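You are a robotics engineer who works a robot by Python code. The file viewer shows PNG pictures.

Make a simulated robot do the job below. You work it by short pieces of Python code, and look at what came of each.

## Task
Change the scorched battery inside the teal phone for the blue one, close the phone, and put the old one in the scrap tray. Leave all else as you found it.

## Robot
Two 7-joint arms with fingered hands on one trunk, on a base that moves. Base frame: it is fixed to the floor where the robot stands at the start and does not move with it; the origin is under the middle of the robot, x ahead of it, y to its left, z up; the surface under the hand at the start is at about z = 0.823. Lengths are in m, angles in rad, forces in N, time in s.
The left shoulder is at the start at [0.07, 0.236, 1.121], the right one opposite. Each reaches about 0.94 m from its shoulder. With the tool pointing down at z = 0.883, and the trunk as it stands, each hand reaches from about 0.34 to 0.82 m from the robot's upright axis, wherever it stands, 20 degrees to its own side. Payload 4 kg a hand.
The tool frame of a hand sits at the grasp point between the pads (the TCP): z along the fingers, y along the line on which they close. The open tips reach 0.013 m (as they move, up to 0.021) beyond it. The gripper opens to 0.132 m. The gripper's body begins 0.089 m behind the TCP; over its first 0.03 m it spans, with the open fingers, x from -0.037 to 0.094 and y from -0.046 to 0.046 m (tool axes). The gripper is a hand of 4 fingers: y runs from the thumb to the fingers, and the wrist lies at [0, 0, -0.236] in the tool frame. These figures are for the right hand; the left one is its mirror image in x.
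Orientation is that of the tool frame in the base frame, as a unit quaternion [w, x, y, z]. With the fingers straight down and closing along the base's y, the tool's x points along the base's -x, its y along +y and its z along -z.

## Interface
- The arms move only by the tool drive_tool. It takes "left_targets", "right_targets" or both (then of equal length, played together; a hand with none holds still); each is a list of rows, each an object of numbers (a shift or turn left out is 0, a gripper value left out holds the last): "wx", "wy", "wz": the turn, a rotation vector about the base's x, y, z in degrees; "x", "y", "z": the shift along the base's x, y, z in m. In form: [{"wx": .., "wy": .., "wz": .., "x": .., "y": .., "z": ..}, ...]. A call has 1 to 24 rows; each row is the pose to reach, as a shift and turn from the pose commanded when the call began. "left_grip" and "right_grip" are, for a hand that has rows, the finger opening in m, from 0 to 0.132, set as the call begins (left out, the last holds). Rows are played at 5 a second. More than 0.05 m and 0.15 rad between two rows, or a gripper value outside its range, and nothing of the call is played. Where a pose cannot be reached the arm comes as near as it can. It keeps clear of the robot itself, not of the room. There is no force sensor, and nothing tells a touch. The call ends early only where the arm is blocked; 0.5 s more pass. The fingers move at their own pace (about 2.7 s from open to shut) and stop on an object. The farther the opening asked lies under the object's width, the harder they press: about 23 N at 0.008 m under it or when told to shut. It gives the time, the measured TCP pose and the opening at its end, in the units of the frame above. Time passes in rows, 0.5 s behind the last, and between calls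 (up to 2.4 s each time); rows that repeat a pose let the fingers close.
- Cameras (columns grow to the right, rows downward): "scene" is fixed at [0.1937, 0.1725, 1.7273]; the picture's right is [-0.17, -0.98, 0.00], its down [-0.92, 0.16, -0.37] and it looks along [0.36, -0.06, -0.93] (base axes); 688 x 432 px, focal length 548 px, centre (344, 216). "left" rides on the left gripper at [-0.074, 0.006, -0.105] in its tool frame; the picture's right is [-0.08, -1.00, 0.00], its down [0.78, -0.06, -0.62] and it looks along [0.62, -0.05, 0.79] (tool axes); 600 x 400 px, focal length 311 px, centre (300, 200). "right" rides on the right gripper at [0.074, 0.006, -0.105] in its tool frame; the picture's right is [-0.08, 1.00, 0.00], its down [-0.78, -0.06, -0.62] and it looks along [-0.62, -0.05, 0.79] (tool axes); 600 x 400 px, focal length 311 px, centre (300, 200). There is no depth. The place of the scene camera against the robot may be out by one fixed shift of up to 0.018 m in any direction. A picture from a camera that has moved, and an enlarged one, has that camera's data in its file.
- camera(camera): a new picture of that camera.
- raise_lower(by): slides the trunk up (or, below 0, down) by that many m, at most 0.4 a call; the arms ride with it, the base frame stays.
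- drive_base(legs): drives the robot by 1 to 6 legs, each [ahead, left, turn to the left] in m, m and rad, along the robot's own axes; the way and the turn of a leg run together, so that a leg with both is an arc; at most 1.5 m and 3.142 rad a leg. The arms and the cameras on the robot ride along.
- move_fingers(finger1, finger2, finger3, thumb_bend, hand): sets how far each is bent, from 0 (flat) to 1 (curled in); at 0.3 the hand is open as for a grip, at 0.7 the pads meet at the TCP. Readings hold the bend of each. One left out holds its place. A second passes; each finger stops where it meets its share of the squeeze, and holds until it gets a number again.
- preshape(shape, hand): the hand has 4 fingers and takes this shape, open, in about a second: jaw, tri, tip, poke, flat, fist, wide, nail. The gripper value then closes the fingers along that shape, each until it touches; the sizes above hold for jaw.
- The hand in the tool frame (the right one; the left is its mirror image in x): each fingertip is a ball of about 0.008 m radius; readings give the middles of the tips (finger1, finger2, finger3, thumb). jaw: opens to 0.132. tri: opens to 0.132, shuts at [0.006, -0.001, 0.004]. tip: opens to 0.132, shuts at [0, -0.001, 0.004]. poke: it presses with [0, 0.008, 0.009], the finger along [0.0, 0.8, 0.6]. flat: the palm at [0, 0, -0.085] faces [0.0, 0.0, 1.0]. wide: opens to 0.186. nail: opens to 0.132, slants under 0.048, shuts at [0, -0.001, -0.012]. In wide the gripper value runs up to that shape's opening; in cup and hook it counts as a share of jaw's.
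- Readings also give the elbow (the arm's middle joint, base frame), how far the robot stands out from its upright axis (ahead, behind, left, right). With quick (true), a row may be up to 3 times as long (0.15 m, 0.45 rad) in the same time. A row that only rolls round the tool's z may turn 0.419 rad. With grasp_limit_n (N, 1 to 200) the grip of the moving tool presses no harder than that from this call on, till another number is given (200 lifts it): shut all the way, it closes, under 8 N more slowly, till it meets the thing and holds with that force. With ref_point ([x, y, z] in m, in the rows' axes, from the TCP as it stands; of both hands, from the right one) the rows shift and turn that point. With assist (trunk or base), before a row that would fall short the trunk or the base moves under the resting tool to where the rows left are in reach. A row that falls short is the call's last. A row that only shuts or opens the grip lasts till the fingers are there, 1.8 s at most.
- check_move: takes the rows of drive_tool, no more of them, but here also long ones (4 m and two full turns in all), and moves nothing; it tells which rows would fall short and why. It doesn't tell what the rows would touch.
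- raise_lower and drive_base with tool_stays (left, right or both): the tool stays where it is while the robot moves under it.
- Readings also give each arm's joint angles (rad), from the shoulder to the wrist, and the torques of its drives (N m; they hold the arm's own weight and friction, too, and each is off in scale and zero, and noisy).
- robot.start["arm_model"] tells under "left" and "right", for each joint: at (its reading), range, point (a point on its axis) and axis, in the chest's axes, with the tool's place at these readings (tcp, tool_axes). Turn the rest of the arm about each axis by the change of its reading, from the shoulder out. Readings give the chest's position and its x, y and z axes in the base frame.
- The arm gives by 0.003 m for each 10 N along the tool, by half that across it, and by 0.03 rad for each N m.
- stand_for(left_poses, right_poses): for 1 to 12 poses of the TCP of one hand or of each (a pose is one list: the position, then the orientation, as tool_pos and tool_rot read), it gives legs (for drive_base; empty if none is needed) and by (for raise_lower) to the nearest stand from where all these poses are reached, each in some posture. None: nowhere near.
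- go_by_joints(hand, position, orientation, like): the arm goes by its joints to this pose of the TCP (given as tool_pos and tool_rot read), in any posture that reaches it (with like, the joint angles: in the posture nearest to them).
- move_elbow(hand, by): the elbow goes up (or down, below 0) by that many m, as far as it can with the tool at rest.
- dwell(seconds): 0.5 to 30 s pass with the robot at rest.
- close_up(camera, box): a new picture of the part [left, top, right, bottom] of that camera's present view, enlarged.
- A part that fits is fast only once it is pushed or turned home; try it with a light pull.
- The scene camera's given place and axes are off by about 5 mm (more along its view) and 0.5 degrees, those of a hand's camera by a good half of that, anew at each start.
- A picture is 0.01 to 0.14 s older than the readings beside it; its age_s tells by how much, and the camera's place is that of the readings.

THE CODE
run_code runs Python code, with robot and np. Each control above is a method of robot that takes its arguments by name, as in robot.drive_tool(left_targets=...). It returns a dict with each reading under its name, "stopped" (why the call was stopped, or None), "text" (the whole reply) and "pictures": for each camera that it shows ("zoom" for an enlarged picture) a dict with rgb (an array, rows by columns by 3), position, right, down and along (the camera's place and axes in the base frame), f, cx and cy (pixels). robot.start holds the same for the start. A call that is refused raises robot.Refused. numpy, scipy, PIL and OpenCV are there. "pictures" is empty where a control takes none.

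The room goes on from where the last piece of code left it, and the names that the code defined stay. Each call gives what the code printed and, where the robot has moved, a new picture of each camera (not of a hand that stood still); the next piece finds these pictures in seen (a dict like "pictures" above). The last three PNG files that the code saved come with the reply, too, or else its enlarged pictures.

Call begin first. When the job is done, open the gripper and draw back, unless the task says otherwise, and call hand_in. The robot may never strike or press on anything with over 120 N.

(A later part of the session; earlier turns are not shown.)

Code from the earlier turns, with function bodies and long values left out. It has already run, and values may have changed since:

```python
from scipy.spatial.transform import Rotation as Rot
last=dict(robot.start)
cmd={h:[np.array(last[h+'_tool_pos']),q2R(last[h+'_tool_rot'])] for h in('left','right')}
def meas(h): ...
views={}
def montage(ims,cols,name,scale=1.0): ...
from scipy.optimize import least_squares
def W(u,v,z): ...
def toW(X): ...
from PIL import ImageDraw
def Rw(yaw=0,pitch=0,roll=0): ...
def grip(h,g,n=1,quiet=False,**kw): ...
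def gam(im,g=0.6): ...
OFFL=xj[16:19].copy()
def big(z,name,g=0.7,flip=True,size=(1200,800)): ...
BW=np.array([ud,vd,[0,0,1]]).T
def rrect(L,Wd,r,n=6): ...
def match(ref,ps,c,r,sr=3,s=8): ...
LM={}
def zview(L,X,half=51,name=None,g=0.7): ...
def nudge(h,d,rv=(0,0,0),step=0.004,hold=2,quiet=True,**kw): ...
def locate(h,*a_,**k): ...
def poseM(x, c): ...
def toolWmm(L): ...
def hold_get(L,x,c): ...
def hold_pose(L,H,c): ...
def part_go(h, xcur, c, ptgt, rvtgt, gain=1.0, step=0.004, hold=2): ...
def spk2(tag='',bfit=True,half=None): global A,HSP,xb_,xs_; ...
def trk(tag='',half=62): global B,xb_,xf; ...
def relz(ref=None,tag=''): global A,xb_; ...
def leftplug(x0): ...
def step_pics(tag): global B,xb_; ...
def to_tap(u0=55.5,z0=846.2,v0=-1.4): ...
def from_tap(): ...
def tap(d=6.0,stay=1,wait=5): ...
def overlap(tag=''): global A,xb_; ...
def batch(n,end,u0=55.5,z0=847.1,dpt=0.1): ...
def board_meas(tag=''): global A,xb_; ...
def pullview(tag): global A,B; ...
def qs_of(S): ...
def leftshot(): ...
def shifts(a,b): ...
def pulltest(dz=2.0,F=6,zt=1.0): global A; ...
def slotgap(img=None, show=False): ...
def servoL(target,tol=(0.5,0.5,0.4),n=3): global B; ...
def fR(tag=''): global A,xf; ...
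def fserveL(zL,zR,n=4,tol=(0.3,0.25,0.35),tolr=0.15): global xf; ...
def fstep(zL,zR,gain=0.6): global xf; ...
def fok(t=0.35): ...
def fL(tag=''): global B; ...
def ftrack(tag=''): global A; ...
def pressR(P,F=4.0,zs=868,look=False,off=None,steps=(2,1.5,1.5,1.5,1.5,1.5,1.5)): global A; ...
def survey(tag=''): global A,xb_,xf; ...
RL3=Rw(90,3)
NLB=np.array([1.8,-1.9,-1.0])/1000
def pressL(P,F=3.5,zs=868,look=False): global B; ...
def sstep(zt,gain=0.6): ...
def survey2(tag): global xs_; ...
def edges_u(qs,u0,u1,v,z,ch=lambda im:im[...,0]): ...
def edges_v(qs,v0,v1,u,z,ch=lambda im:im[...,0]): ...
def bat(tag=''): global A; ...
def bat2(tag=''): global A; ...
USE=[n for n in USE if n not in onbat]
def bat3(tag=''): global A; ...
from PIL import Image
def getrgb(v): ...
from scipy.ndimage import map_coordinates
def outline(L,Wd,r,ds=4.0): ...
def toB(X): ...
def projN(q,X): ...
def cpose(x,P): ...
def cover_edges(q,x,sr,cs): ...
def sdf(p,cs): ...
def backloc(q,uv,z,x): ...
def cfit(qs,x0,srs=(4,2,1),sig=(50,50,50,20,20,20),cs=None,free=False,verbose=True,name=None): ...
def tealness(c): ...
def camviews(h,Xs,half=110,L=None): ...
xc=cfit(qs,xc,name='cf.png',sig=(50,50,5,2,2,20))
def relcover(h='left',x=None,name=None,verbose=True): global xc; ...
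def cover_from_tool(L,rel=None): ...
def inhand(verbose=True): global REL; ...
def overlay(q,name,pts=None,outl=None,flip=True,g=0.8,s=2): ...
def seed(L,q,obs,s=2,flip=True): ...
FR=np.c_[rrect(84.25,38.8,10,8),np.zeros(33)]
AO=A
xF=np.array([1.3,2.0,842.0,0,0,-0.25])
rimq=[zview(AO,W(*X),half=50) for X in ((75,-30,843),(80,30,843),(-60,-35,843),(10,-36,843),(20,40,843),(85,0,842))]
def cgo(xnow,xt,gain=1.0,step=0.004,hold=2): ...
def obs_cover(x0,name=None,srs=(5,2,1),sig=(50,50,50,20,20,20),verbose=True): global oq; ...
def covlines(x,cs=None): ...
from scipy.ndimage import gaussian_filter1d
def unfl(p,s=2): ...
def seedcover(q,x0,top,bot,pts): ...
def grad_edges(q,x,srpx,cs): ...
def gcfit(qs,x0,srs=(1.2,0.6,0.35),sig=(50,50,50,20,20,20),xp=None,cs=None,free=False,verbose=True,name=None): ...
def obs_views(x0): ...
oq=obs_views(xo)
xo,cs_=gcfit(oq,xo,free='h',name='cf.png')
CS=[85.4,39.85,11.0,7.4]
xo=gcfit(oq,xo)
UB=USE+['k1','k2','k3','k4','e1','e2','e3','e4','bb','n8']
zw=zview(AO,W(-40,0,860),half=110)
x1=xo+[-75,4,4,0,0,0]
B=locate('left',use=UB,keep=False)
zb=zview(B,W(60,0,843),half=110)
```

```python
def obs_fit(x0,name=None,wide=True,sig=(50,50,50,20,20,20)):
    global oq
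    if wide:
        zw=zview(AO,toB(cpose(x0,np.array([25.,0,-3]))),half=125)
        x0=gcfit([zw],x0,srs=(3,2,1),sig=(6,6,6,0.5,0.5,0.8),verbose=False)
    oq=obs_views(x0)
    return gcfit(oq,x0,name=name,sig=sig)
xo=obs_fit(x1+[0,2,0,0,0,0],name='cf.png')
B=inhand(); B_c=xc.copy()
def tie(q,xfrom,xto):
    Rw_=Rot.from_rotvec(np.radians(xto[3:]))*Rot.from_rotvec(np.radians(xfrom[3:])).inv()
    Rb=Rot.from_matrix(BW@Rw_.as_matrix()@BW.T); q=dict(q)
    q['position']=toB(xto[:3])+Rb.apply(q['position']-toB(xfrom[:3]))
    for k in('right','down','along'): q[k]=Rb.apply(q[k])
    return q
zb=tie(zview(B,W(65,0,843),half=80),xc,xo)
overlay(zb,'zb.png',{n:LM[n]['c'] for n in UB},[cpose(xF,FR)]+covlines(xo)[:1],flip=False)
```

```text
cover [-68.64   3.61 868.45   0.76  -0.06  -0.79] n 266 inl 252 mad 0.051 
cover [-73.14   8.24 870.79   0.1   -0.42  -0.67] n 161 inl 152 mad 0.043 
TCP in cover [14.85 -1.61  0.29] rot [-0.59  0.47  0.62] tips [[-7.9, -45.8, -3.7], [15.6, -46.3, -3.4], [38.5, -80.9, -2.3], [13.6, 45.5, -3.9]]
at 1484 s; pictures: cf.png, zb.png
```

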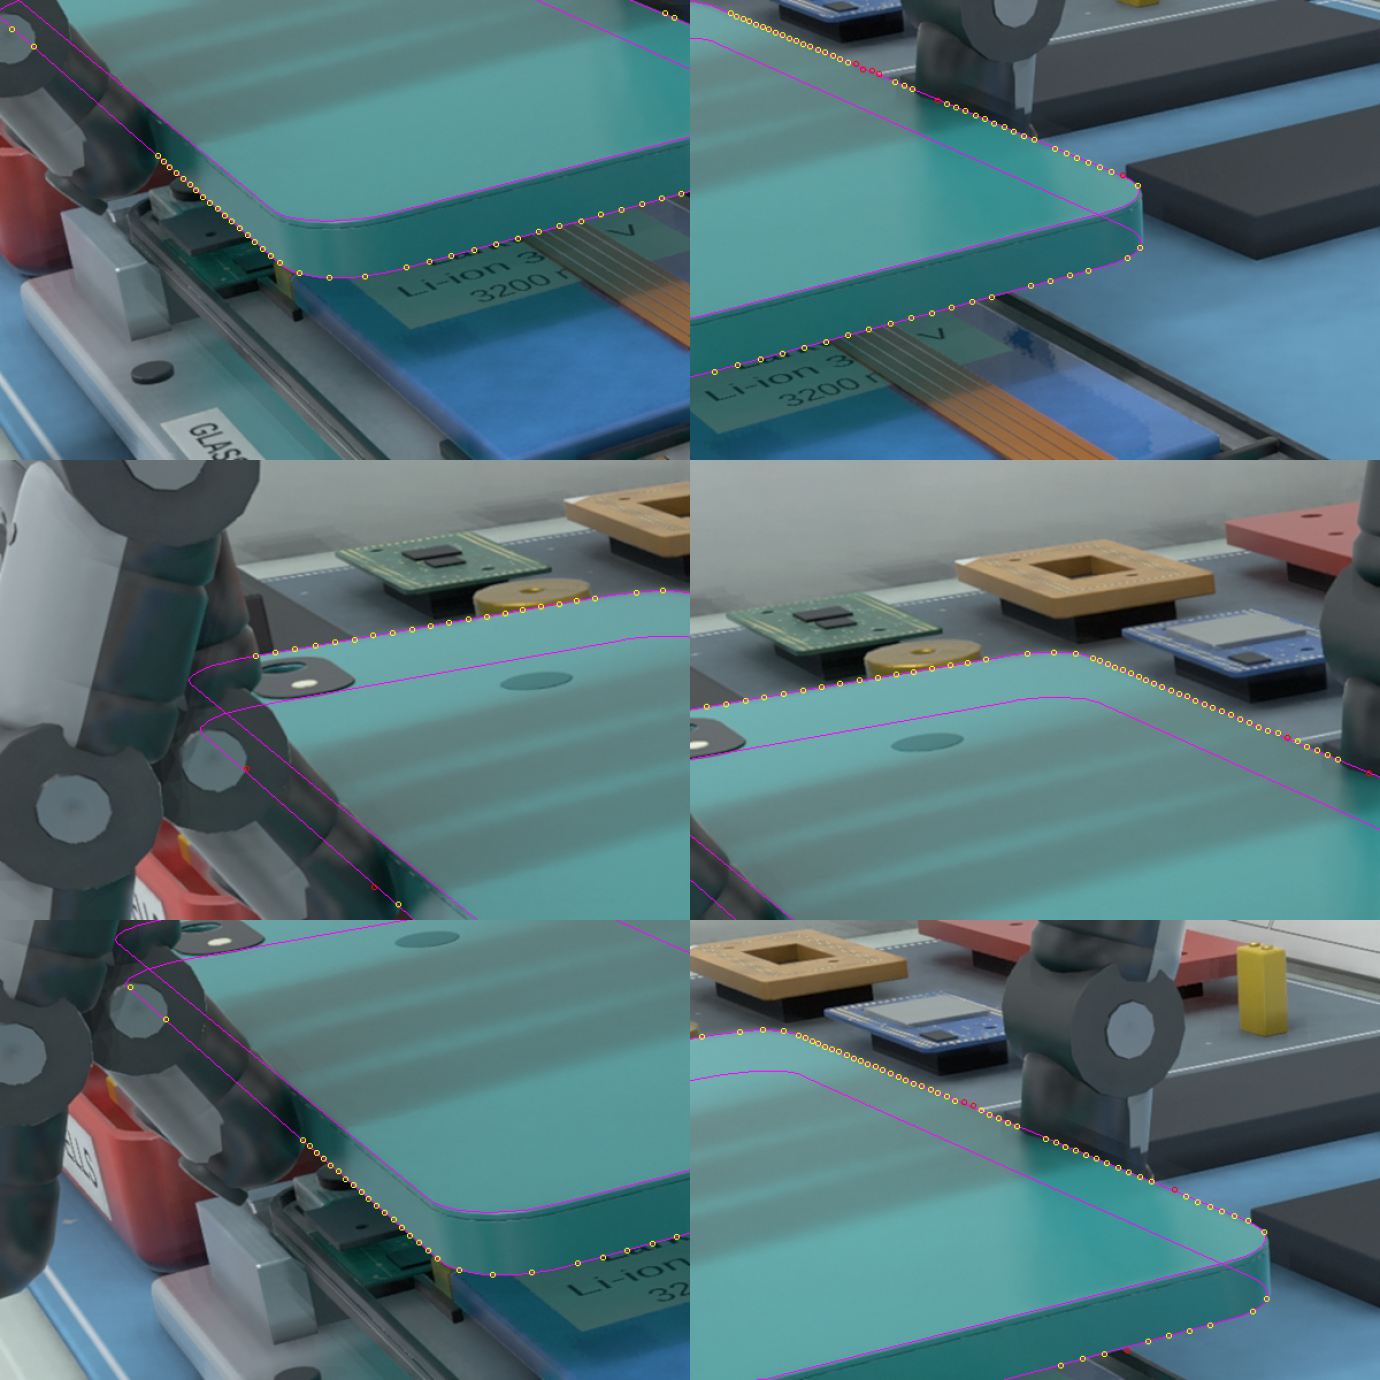

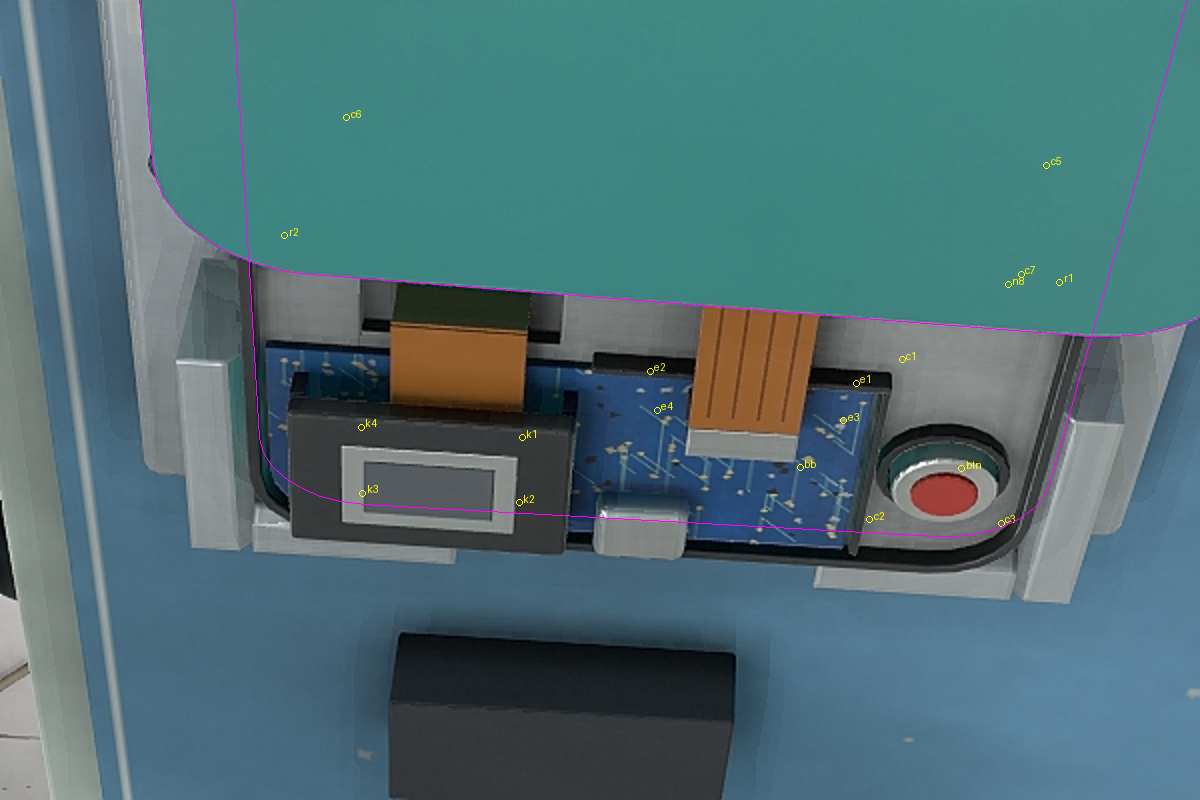

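```python
los=np.array([1.3,2,843])-toW(AO['qs'][0]['position']); los/=np.linalg.norm(los); print(los)
def shiftq(q,d): q=dict(q); q['position']=q['position']+BW@np.array(d)/1000; return q
zl=[zview(B,W(*X),half=50) for X in ((72,-20,845),(72,22,843))]
for t in (3.7,):
    qs=[shiftq(tie(z,xc,xo),los*t) for z in zl]; sh=[]
    for n in ['k1','k2','k3','k4','e1','e2','e3','e4','bb','btn','c1','c2','c3']:
        m=match(LM[n]['ref'],qs,LM[n]['c'],LM[n]['r'],2.5)
        if m is not None: print(n,np.round(m[0],2),round(m[1],2))
ims=[overlay(q,None,None,[cpose(xF+[0,0,0.3,0,0,0],FR)],g=0.55,s=1,flip=False) for q in qs]
ims+=[overlay(shiftq(q,los*3.7),None,None,[cpose(xF+[0,0,0.3,0,0,0],FR)],g=0.55,s=1) for q in rimq[:4]]
montage(ims,2,'m.png',scale=1.2)
```

```text
[-0.8307  0.393  -0.3944]
k1 [-1.35  0.46] 0.99
k2 [-1.26  0.41] 1.0
k3 [-1.21  0.57] 0.99
k4 [-1.33  0.69] 0.98
e1 [-0.94  0.09] 0.92
e2 [-1.16  0.37] 0.94
e3 [-0.96  0.12] 0.85
e4 [-1.2   0.32] 0.94
bb [-1.04  0.16] 0.91
btn [-1.06  0.07] 0.85
c3 [-1.92 -0.62] 0.86
at 1484 s; pictures: m.png
```

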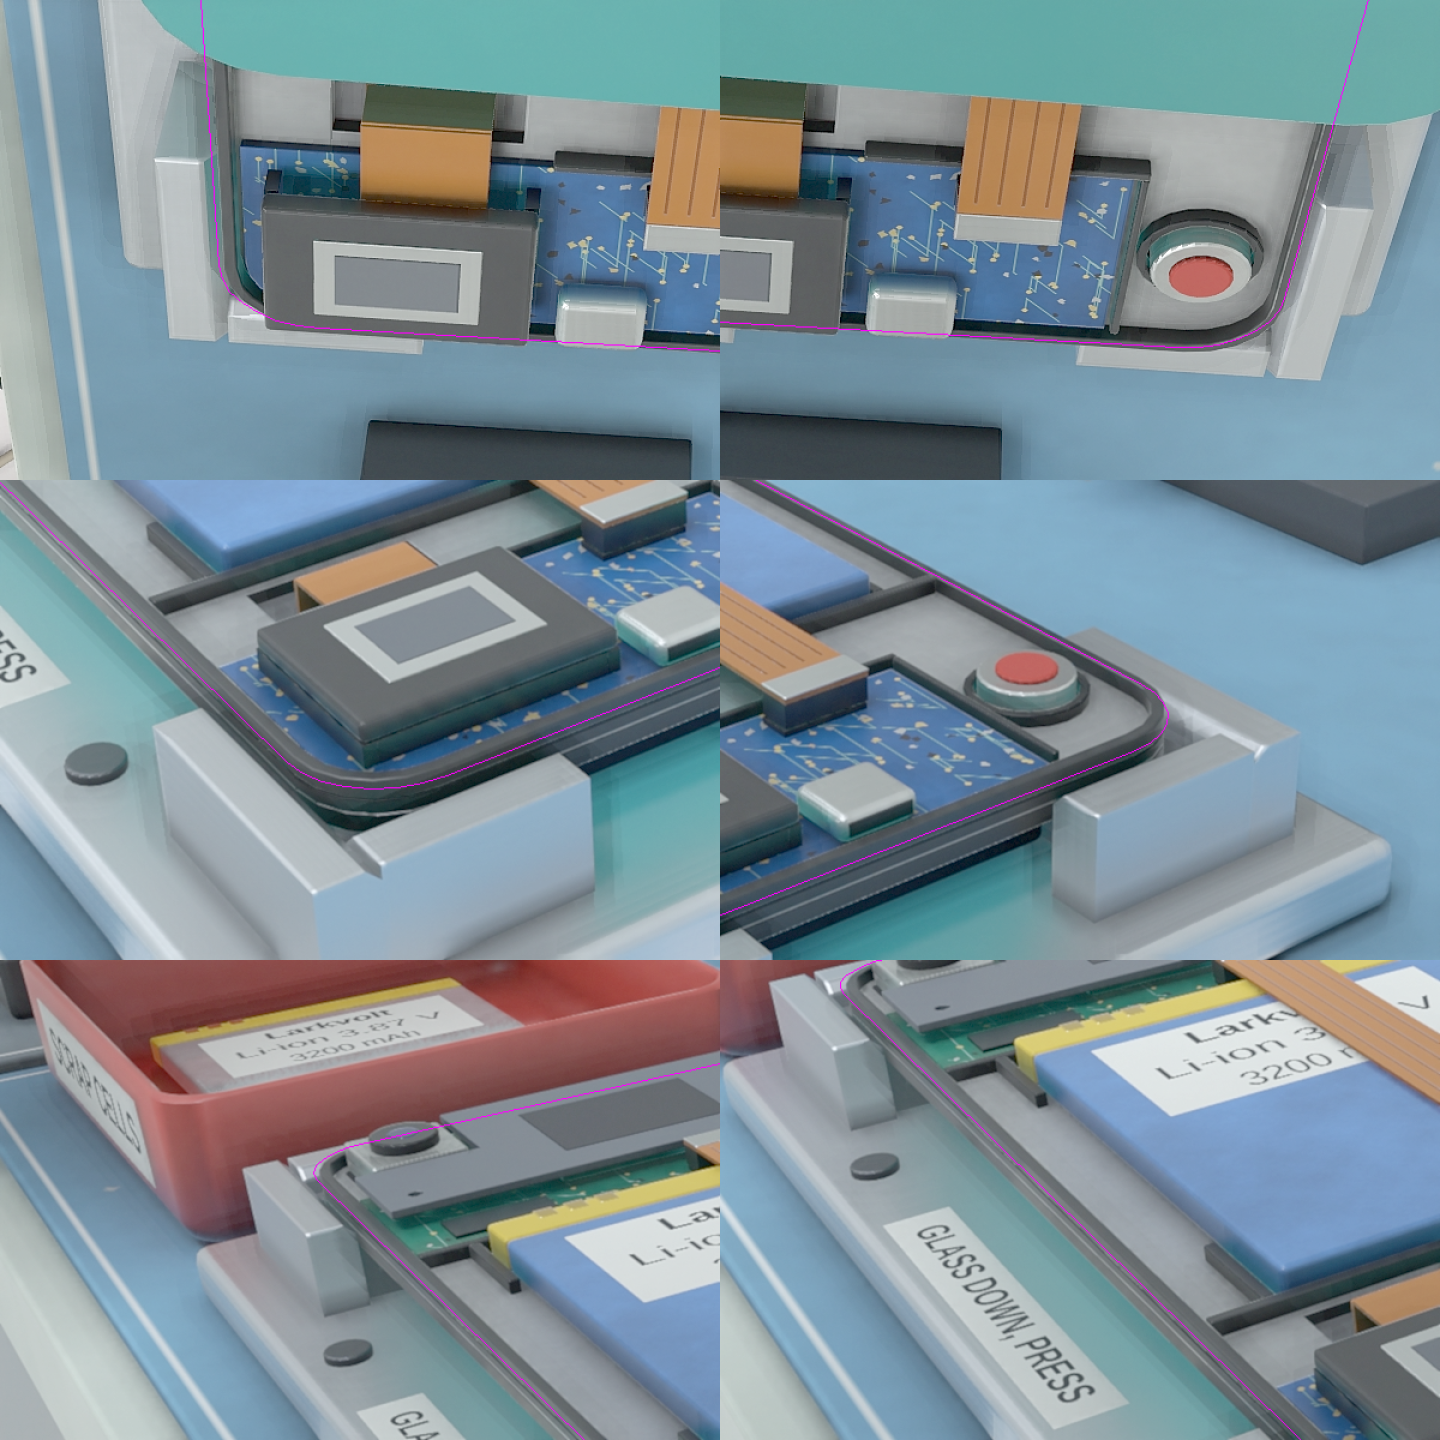

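```python
AO0=dict(AO); AO=dict(AO0); AO['x']=AO0['x'].copy(); AO['x'][:3]+=BW@(los*2.8)/1000; AO['qs']=[shiftq(q,los*2.8) for q in AO0['qs']]
xo=obs_fit(xo+np.r_[los*2.8,0,0,0],wide=False)
xT=np.array([1.5,2.0,849.4,0,0,-0.25])
cgo(xo,xT+[-2,0,16,0,0,0],step=0.01)
xo=obs_fit(xT+[-2,-1,16,0,0,0])
for k in range(4):
    tg=xT+[0,0,10,0,0,0]; e=tg-xo
    if (np.abs(e)<[0.3,0.3,0.6,0.25,0.15,0.15]).all(): break
    g=0.9 if k==0 else 0.7
    cgo(xo,tg,gain=g); xo=obs_fit(xo+e*g)
print('right moved',np.round((meas('right')[0]-AO['zs'][0]['tool'][0])*1000,2))
zw=zview(AO,W(25,0,850),half=125); big(zw,'za.png',0.8,flip=True)
```

```text
cover [-71.02   4.74 867.33   0.77  -0.06  -0.8 ] n 266 inl 253 mad 0.051 
cover [  0.83   1.13 866.72   0.12   0.15  -0.33] n 203 inl 195 mad 0.043 
cover [  0.7    3.29 858.93   0.09   0.11  -0.2 ] n 203 inl 195 mad 0.036 
cover [  1.82   2.26 858.97   0.12   0.11  -0.19] n 200 inl 196 mad 0.039 
cover [  1.77   2.34 858.96   0.13   0.11  -0.18] n 200 inl 199 mad 0.038 
cover [  0.89   1.05 860.3   -0.41   0.06  -0.19] n 203 inl 186 mad 0.035 
right moved [0.  0.2 0. ]
at 1489 s; pictures: scene, left, za.png
```

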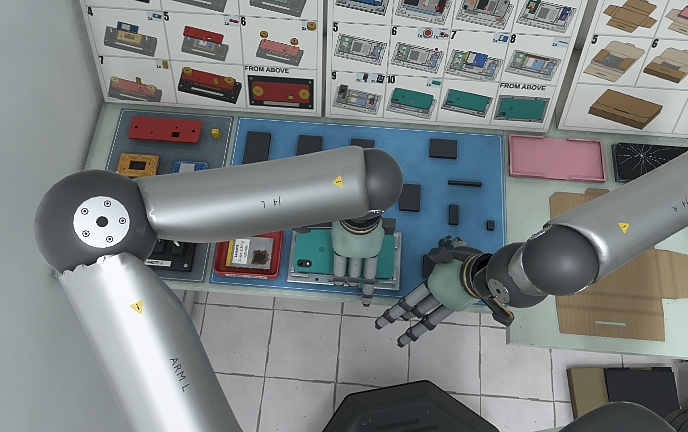

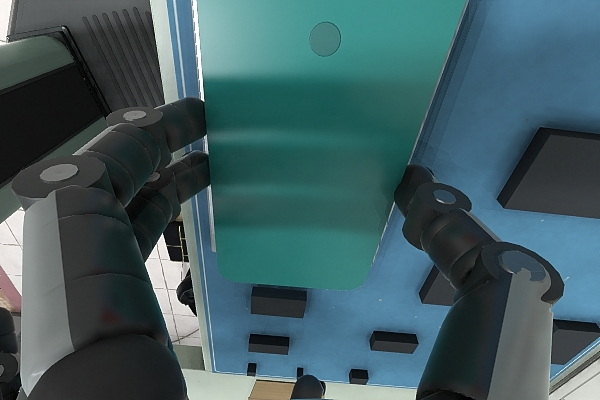

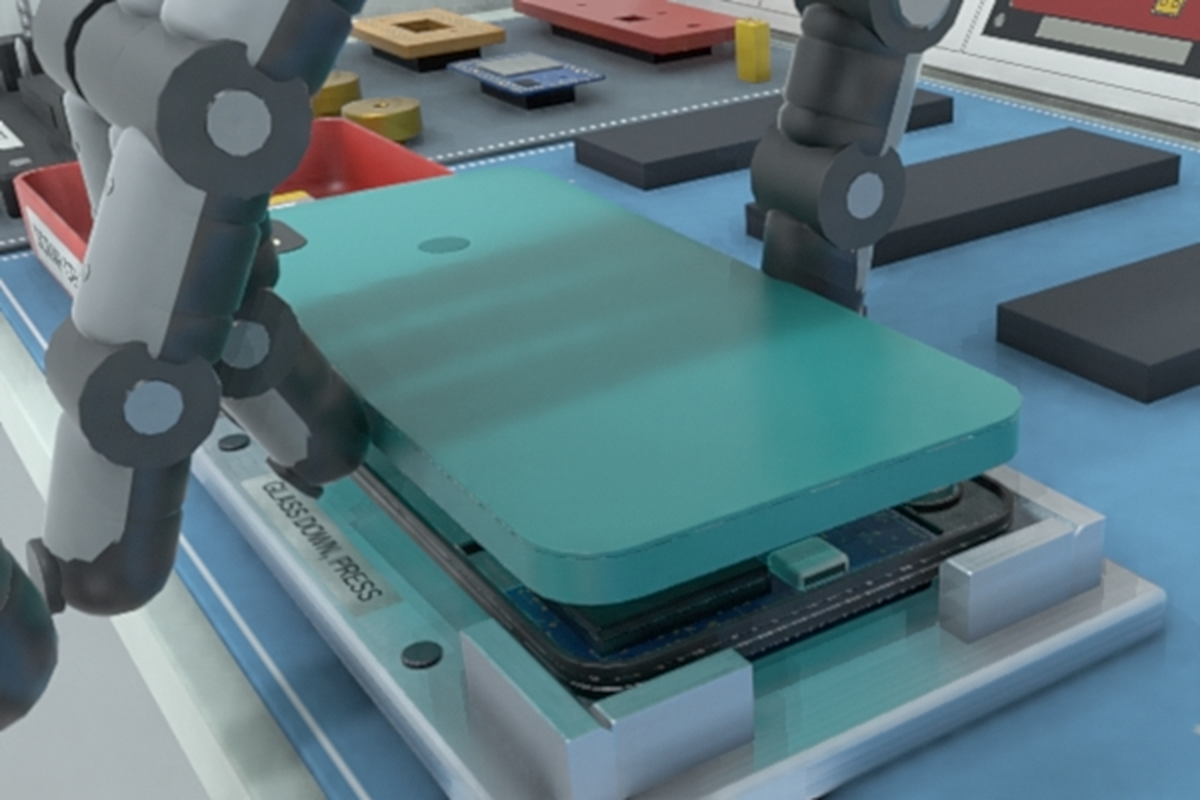

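```python
def cstep(dz,g=0.6,name=None):
    global xo
    e=xT-xo; e[2]=-dz; gg=np.array([g,g,1,g*0.7,g,g]); gg[np.abs(e)<[0.15,0.15,0,0.15,0.1,0.08]]=0
    cgo(xo,xo+e*gg,step=0.001,hold=1); x0=xo+e*gg
    xo=obs_fit(x0,name=name); print('   torques',np.round(last['left_joint torques'],2),'cmd z',round(toW(cmd['left'][0]-OFFL)[2],1))
for dz in (1.5,1.5,1.5,1.0,0.8):
    if xo[2]-dz<853.6: break
    cstep(dz)
zw=zview(AO,W(25,0,850),half=125); big(zw,'za.png',0.8,flip=True)
```

```text
cover [  1.36   1.25 858.99  -0.42   0.07  -0.18] n 201 inl 196 mad 0.028 
   torques [18.25  2.31  6.74 -2.53  0.12  0.2   0.19] cmd z 861.1
cover [  1.17   2.26 856.41   0.01   0.08  -0.19] n 202 inl 199 mad 0.04 
   torques [18.17  1.58  7.22 -2.76  0.1   0.11  0.26] cmd z 859.6
cover [  2.09   2.14 855.06  -0.01   0.09  -0.2 ] n 192 inl 189 mad 0.027 
   torques [18.31  1.3   7.1  -3.11  0.05  0.19  0.29] cmd z 858.1
cover [  1.44   2.2  854.13   0.05   0.09  -0.2 ] n 201 inl 197 mad 0.031 
   torques [18.38  2.11  7.04 -2.52 -0.04  0.24  0.26] cmd z 857.1
at 1492 s; pictures: scene, left, za.png
```

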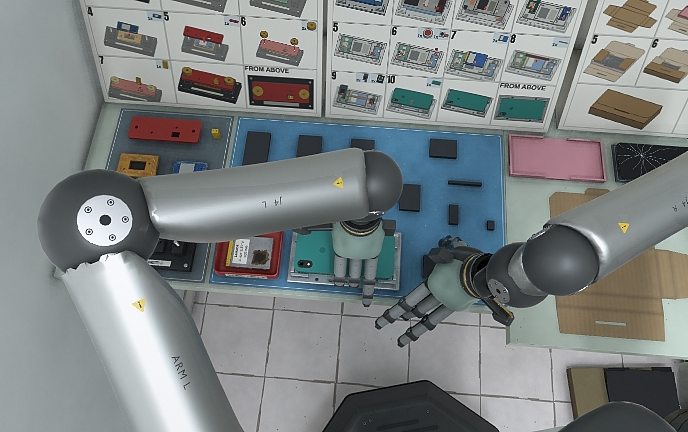

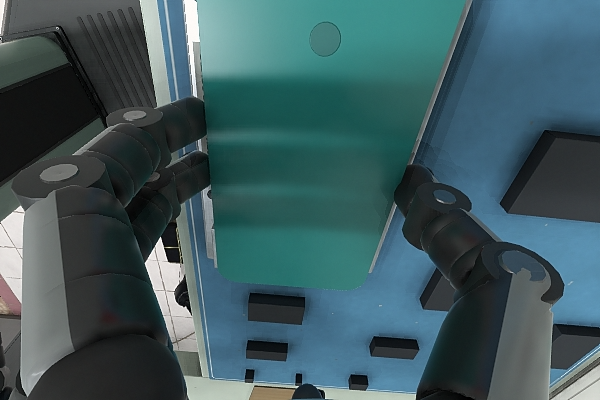

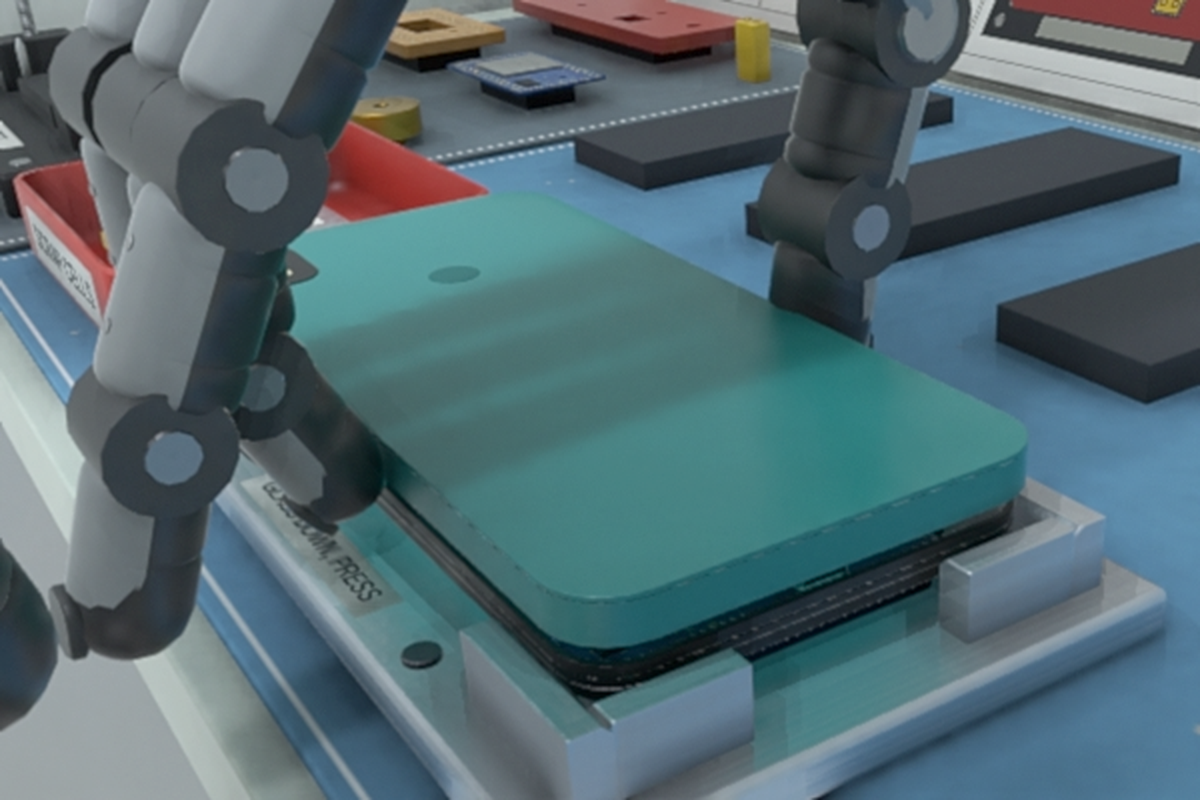

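```python
for k in range(6):
    z0=xo[2]; t0=last['left_joint torques'][0]
    cstep(1.0,g=0.5)
    if z0-xo[2]<0.35 or xo[2]<849.6 or abs(xo[4])>0.45 or abs(xo[3])>0.7 or last['left_joint torques'][0]<17.3: break
B=inhand()
ims=[gam(q['rgb'],0.6)[::-1,::-1] for q in (oq[0],oq[1],oq[4],oq[2])]
montage(ims,2,'m.png',scale=1.2)
```

```text
cover [  1.45   2.2  853.36   0.06   0.08  -0.19] n 202 inl 197 mad 0.029 
   torques [18.67  1.5   6.58 -3.08  0.1   0.27  0.21] cmd z 856.1
cover [  1.51   2.13 853.37   0.04   0.08  -0.2 ] n 202 inl 197 mad 0.031 
   torques [18.71  1.75  7.44 -2.85 -0.01  0.27  0.22] cmd z 855.1
cover [ -2.38   4.4  857.76  -0.74  -0.11  -0.01] n 155 inl 146 mad 0.041 
TCP in cover [14.67 -1.6   0.28] rot [-0.6   0.42  0.6 ] tips [[-8.1, -45.8, -3.7], [15.4, -46.3, -3.4], [38.3, -80.9, -2.3], [13.4, 45.5, -3.9]]
at 1493 s; pictures: scene, m.png
```

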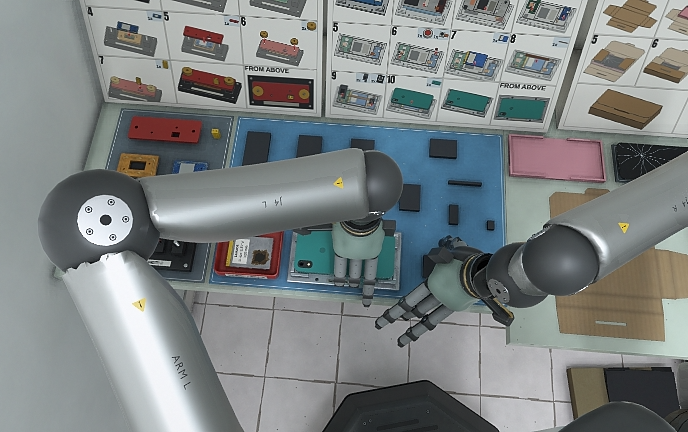

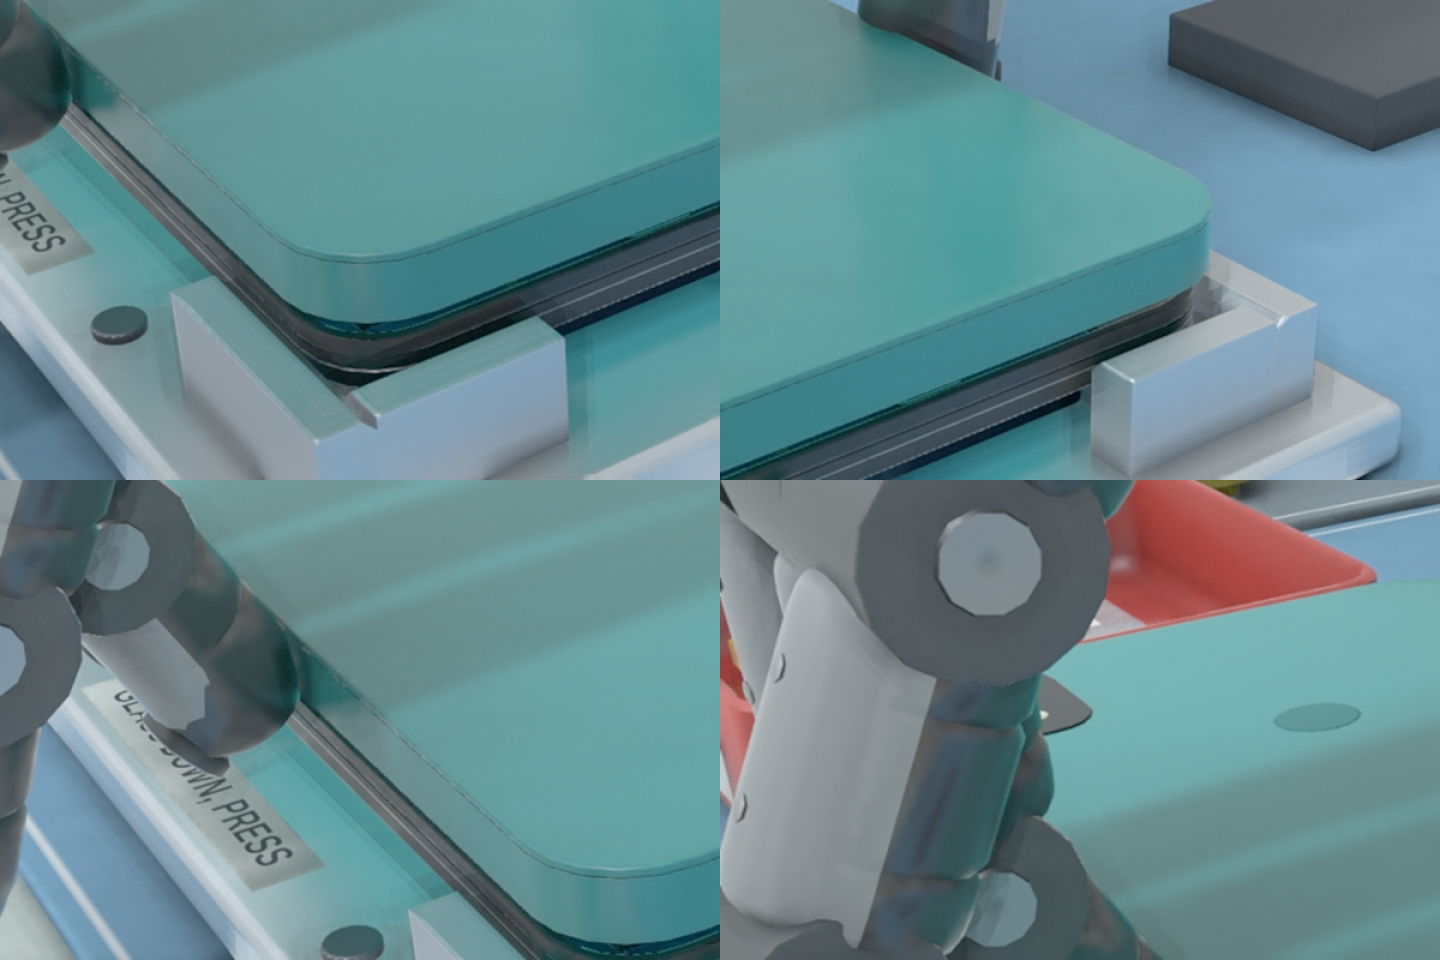

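```python
still=0
for k in range(6):
    z0=xo[2]
    cstep(1.0,g=0.5)
    still=still+1 if z0-xo[2]<0.3 else 0
    if still>=2 or xo[2]<849.6 or abs(xo[4])>0.45 or abs(xo[3])>0.7 or last['left_joint torques'][0]<17.4: break
B=inhand()
ims=[gam(q['rgb'],0.6)[::-1,::-1] for q in (oq[0],oq[1],oq[4],oq[2])]
montage(ims,2,'m.png',scale=1.2)
```

```text
cover [  2.31   2.23 851.98  -0.01   0.07  -0.19] n 197 inl 194 mad 0.029 
   torques [17.93  1.44  7.04 -2.69  0.08  0.15  0.26] cmd z 854.1
cover [  2.22   1.48 850.65  -0.01   0.05  -0.25] n 202 inl 181 mad 0.066 
   torques [18.14  2.    7.17 -2.21  0.09  0.25  0.25] cmd z 853.1
cover [  2.34   1.71 849.76   0.17   0.4   -0.14] n 198 inl 185 mad 0.059 
   torques [17.9   1.19  6.74 -3.17  0.05  0.34  0.21] cmd z 852.1
cover [  2.38   1.45 849.21   0.25   0.28  -0.45] n 197 inl 180 mad 0.055 
   torques [17.84  2.24  7.03 -2.21 -0.02  0.38  0.26] cmd z 851.2
cover [ -2.94   3.69 852.75  -0.67   0.23  -0.3 ] n 161 inl 148 mad 0.035 
TCP in cover [14.47 -1.78  0.29] rot [-0.68 -0.4   0.78] tips [[-8.1, -46.1, -3.9], [15.5, -47.0, -4.9], [38.4, -81.0, -1.8], [13.2, 45.4, -4.0]]
at 1496 s; pictures: scene, left, m.png
```

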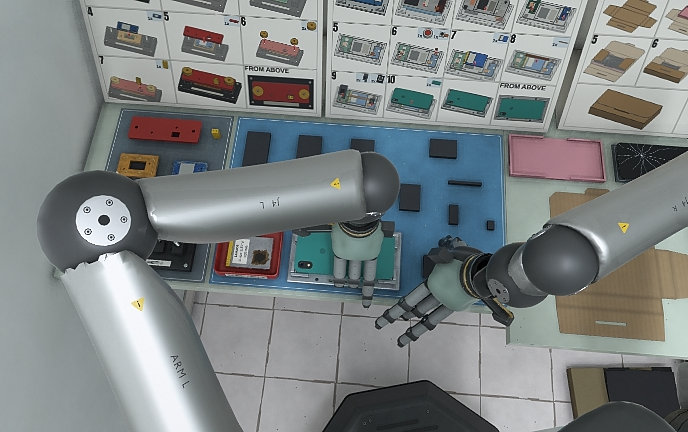

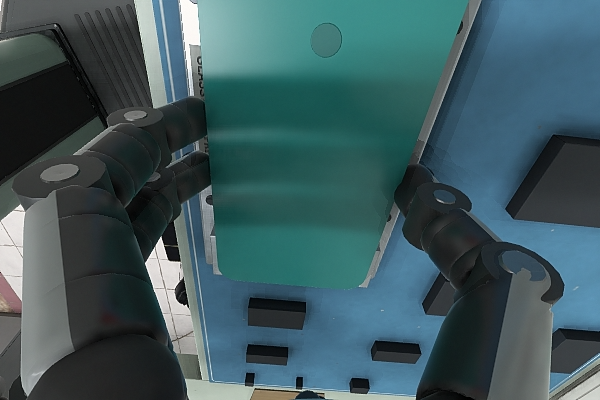

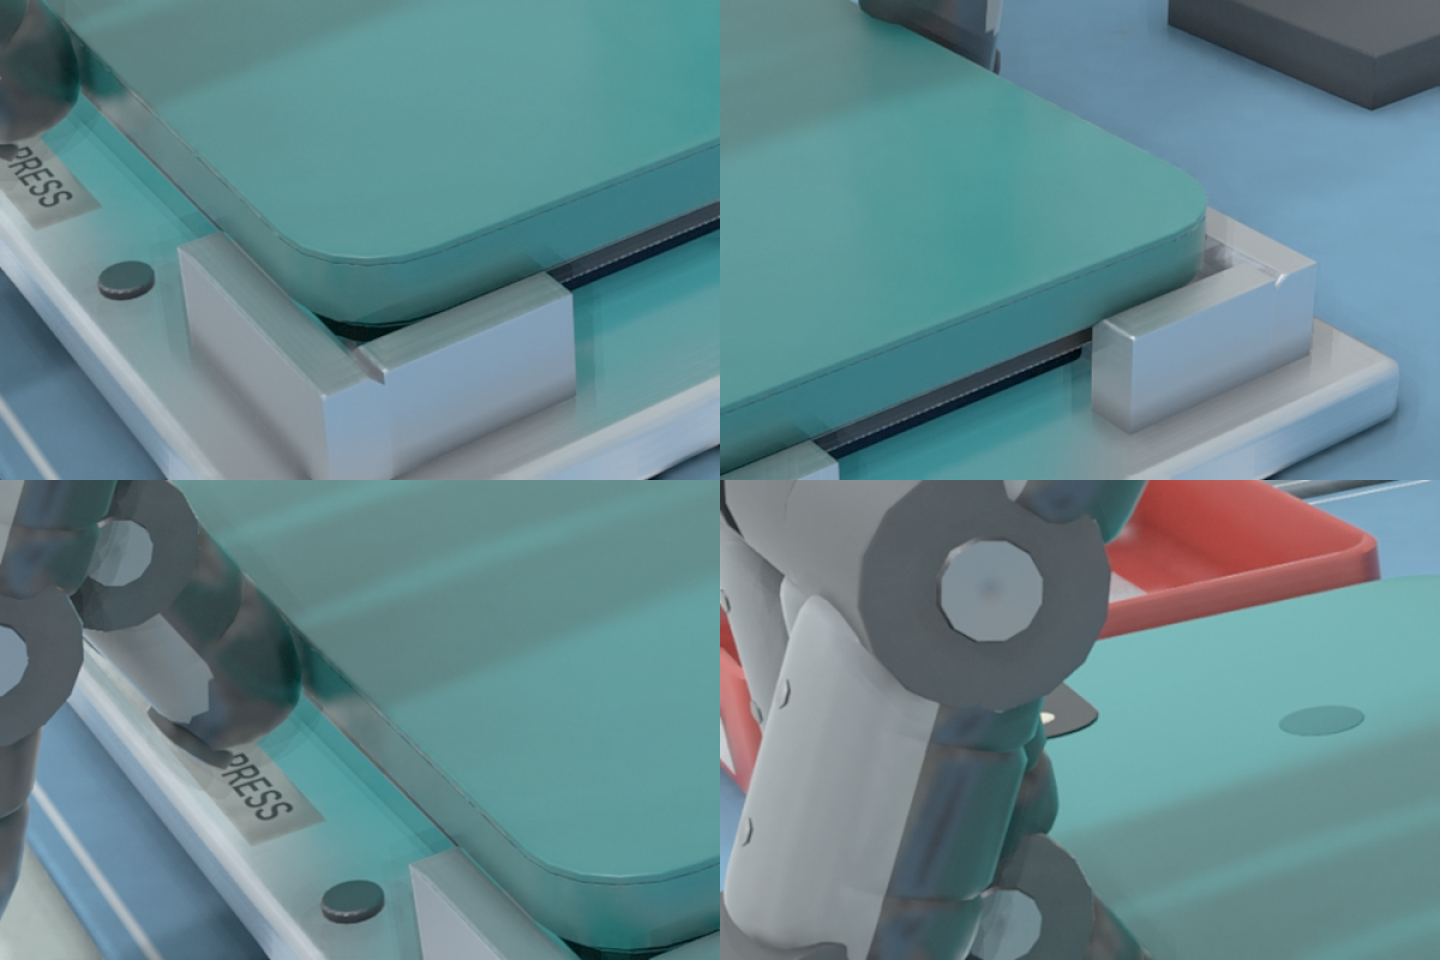

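```python
grip('left',0.095,10,grasp_limit_n=6)
xo=obs_fit(xo,wide=False)
nudge('left',[0,0,12],step=0.003,hold=0)
nudge('left',[0,0,35],step=0.01,hold=1)
xo=obs_fit(xo,wide=False,name='cf.png')
zw=zview(AO,W(25,0,846),half=125); big(zw,'za.png',0.8,flip=True)
```

```text
left ask 0.095 gap 0.0931 bend [0.42, 0.41, 0.07, 0.43] tips [[-0.0225, 0.0552, 0.0061], [0.0, 0.0555, 0.0046], [0.0231, 0.0951, -0.0064], [-0.0002, -0.0567, 0.0043]]
cover [  1.78   1.82 848.23   0.33  -0.18  -0.41] n 242 inl 239 mad 0.076 
cover [  1.51   2.01 848.03   0.35  -0.15  -0.35] n 262 inl 253 mad 0.064
at 1501 s; pictures: scene, left, cf.png, za.png
```

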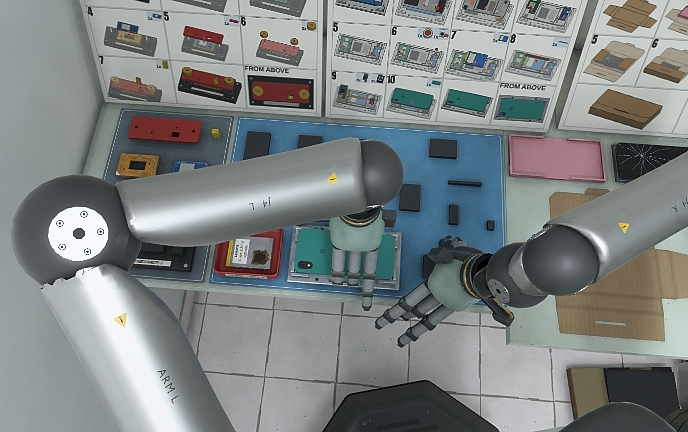

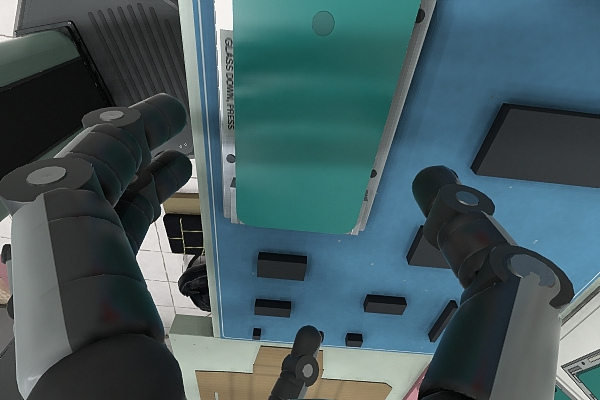

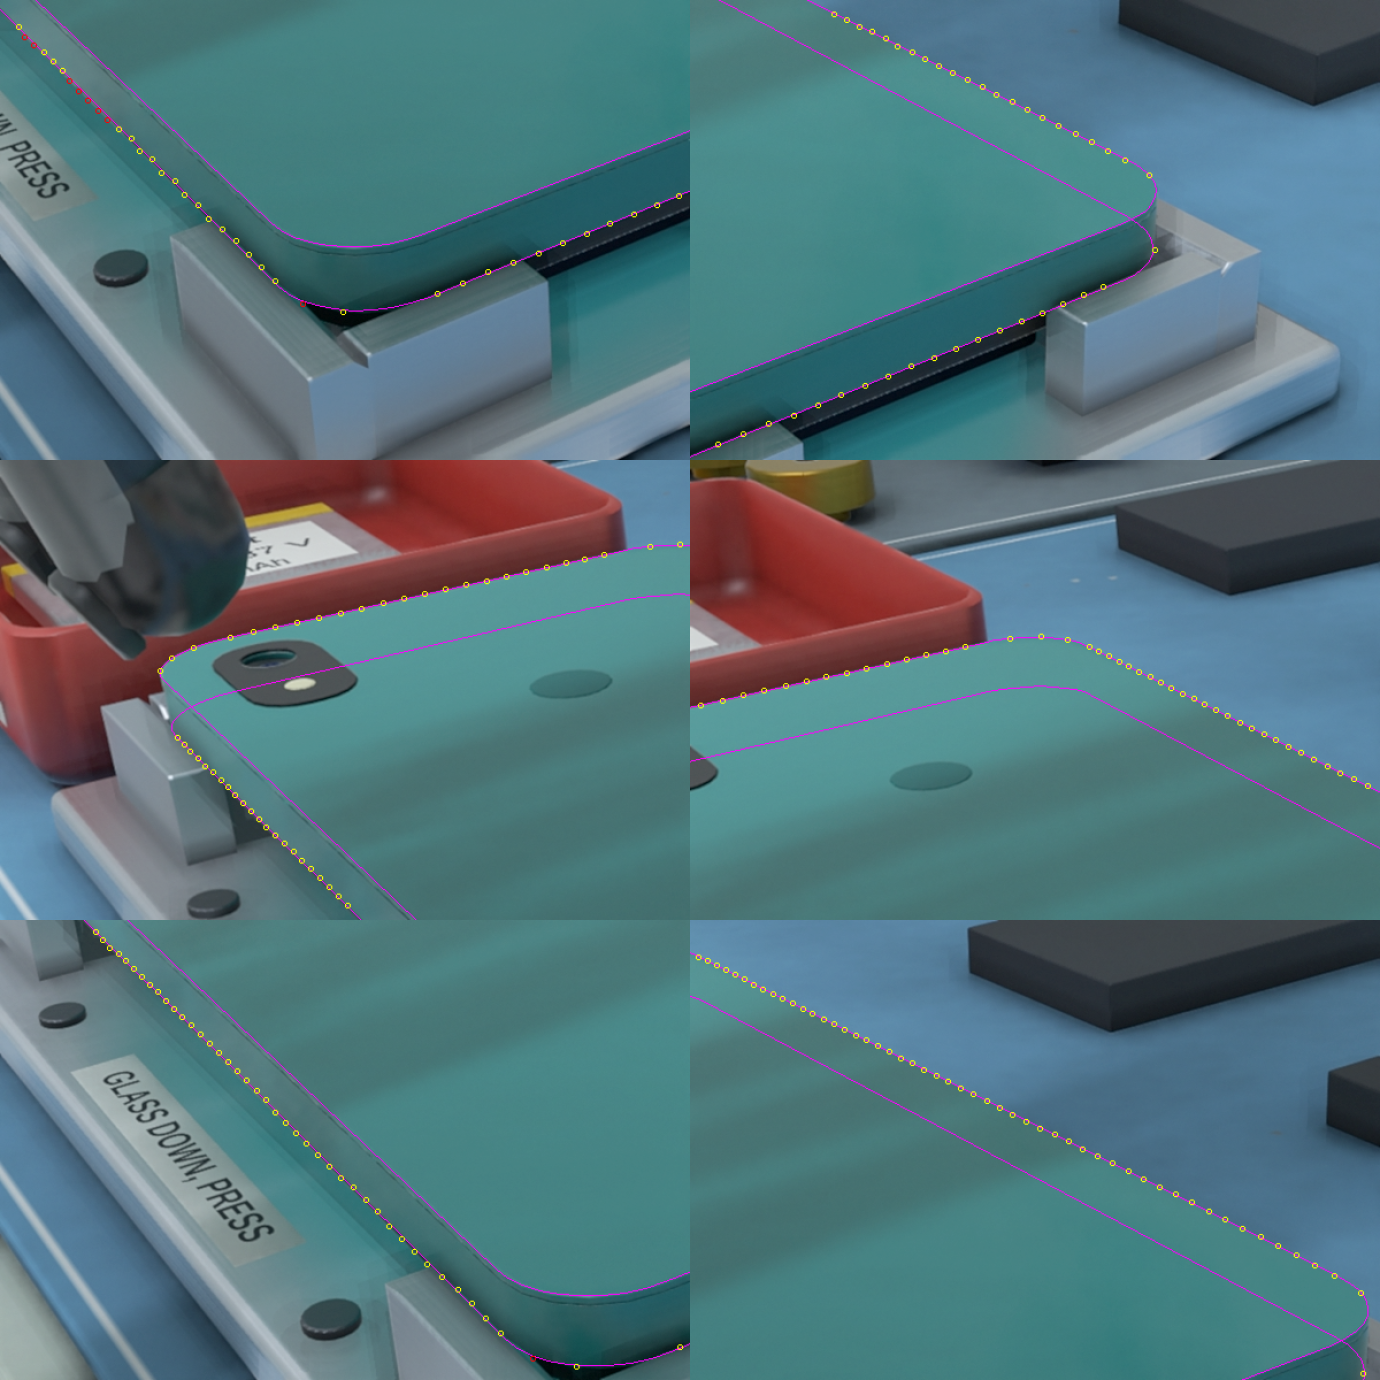

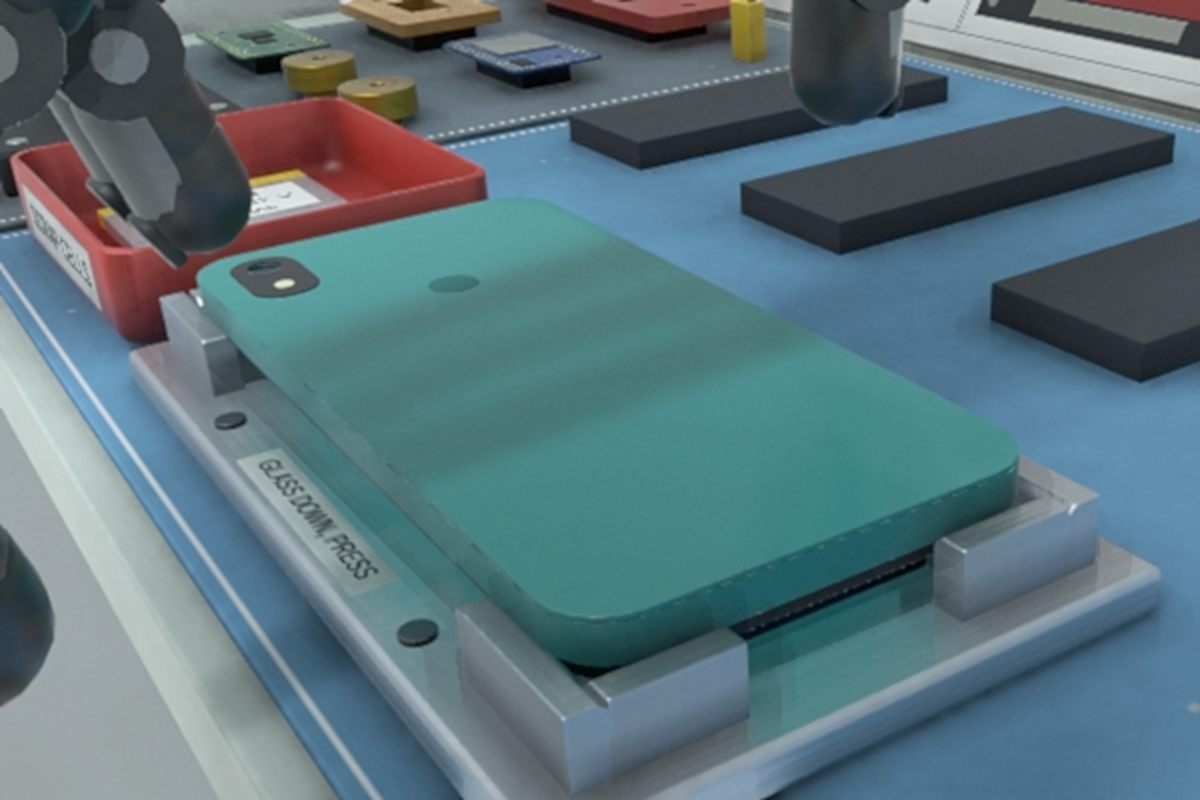

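```python
z=robot.close_up(camera='scene',box=[378,72,560,134])['pictures']['zoom']
Image.fromarray(z['rgb']).resize((1400,int(1400*z['rgb'].shape[0]/z['rgb'].shape[1])),Image.BICUBIC).save('sheet.png')
xrest=xo.copy()
def seam():
    return [zview(AO,W(*X),half=50) for X in ((80,-30,843),(84,25,843),(-65,-30,846),(-65,30,848),(10,-38,843),(20,40,848))]
S0=seam()
xrest=gcfit(S0,xo,srs=(0.4,0.3))
montage([gam(q['rgb'],0.55)[::-1,::-1] for q in S0[:2]]+[gam(views['side1zz']['rgb'],0.55)[::-1,::-1]],2,'m.png',scale=1.2)
print(np.round(np.degrees(BW.T@(RL3*Rw(90).inv()).as_rotvec()),1),NLB)
```

```text
cover [  1.42   2.08 847.98   0.34  -0.12  -0.29] n 243 inl 238 mad 0.039 
[-0. -3.  0.] [ 0.0018 -0.0019 -0.001 ]
at 1501 s; pictures: sheet.png, m.png
```

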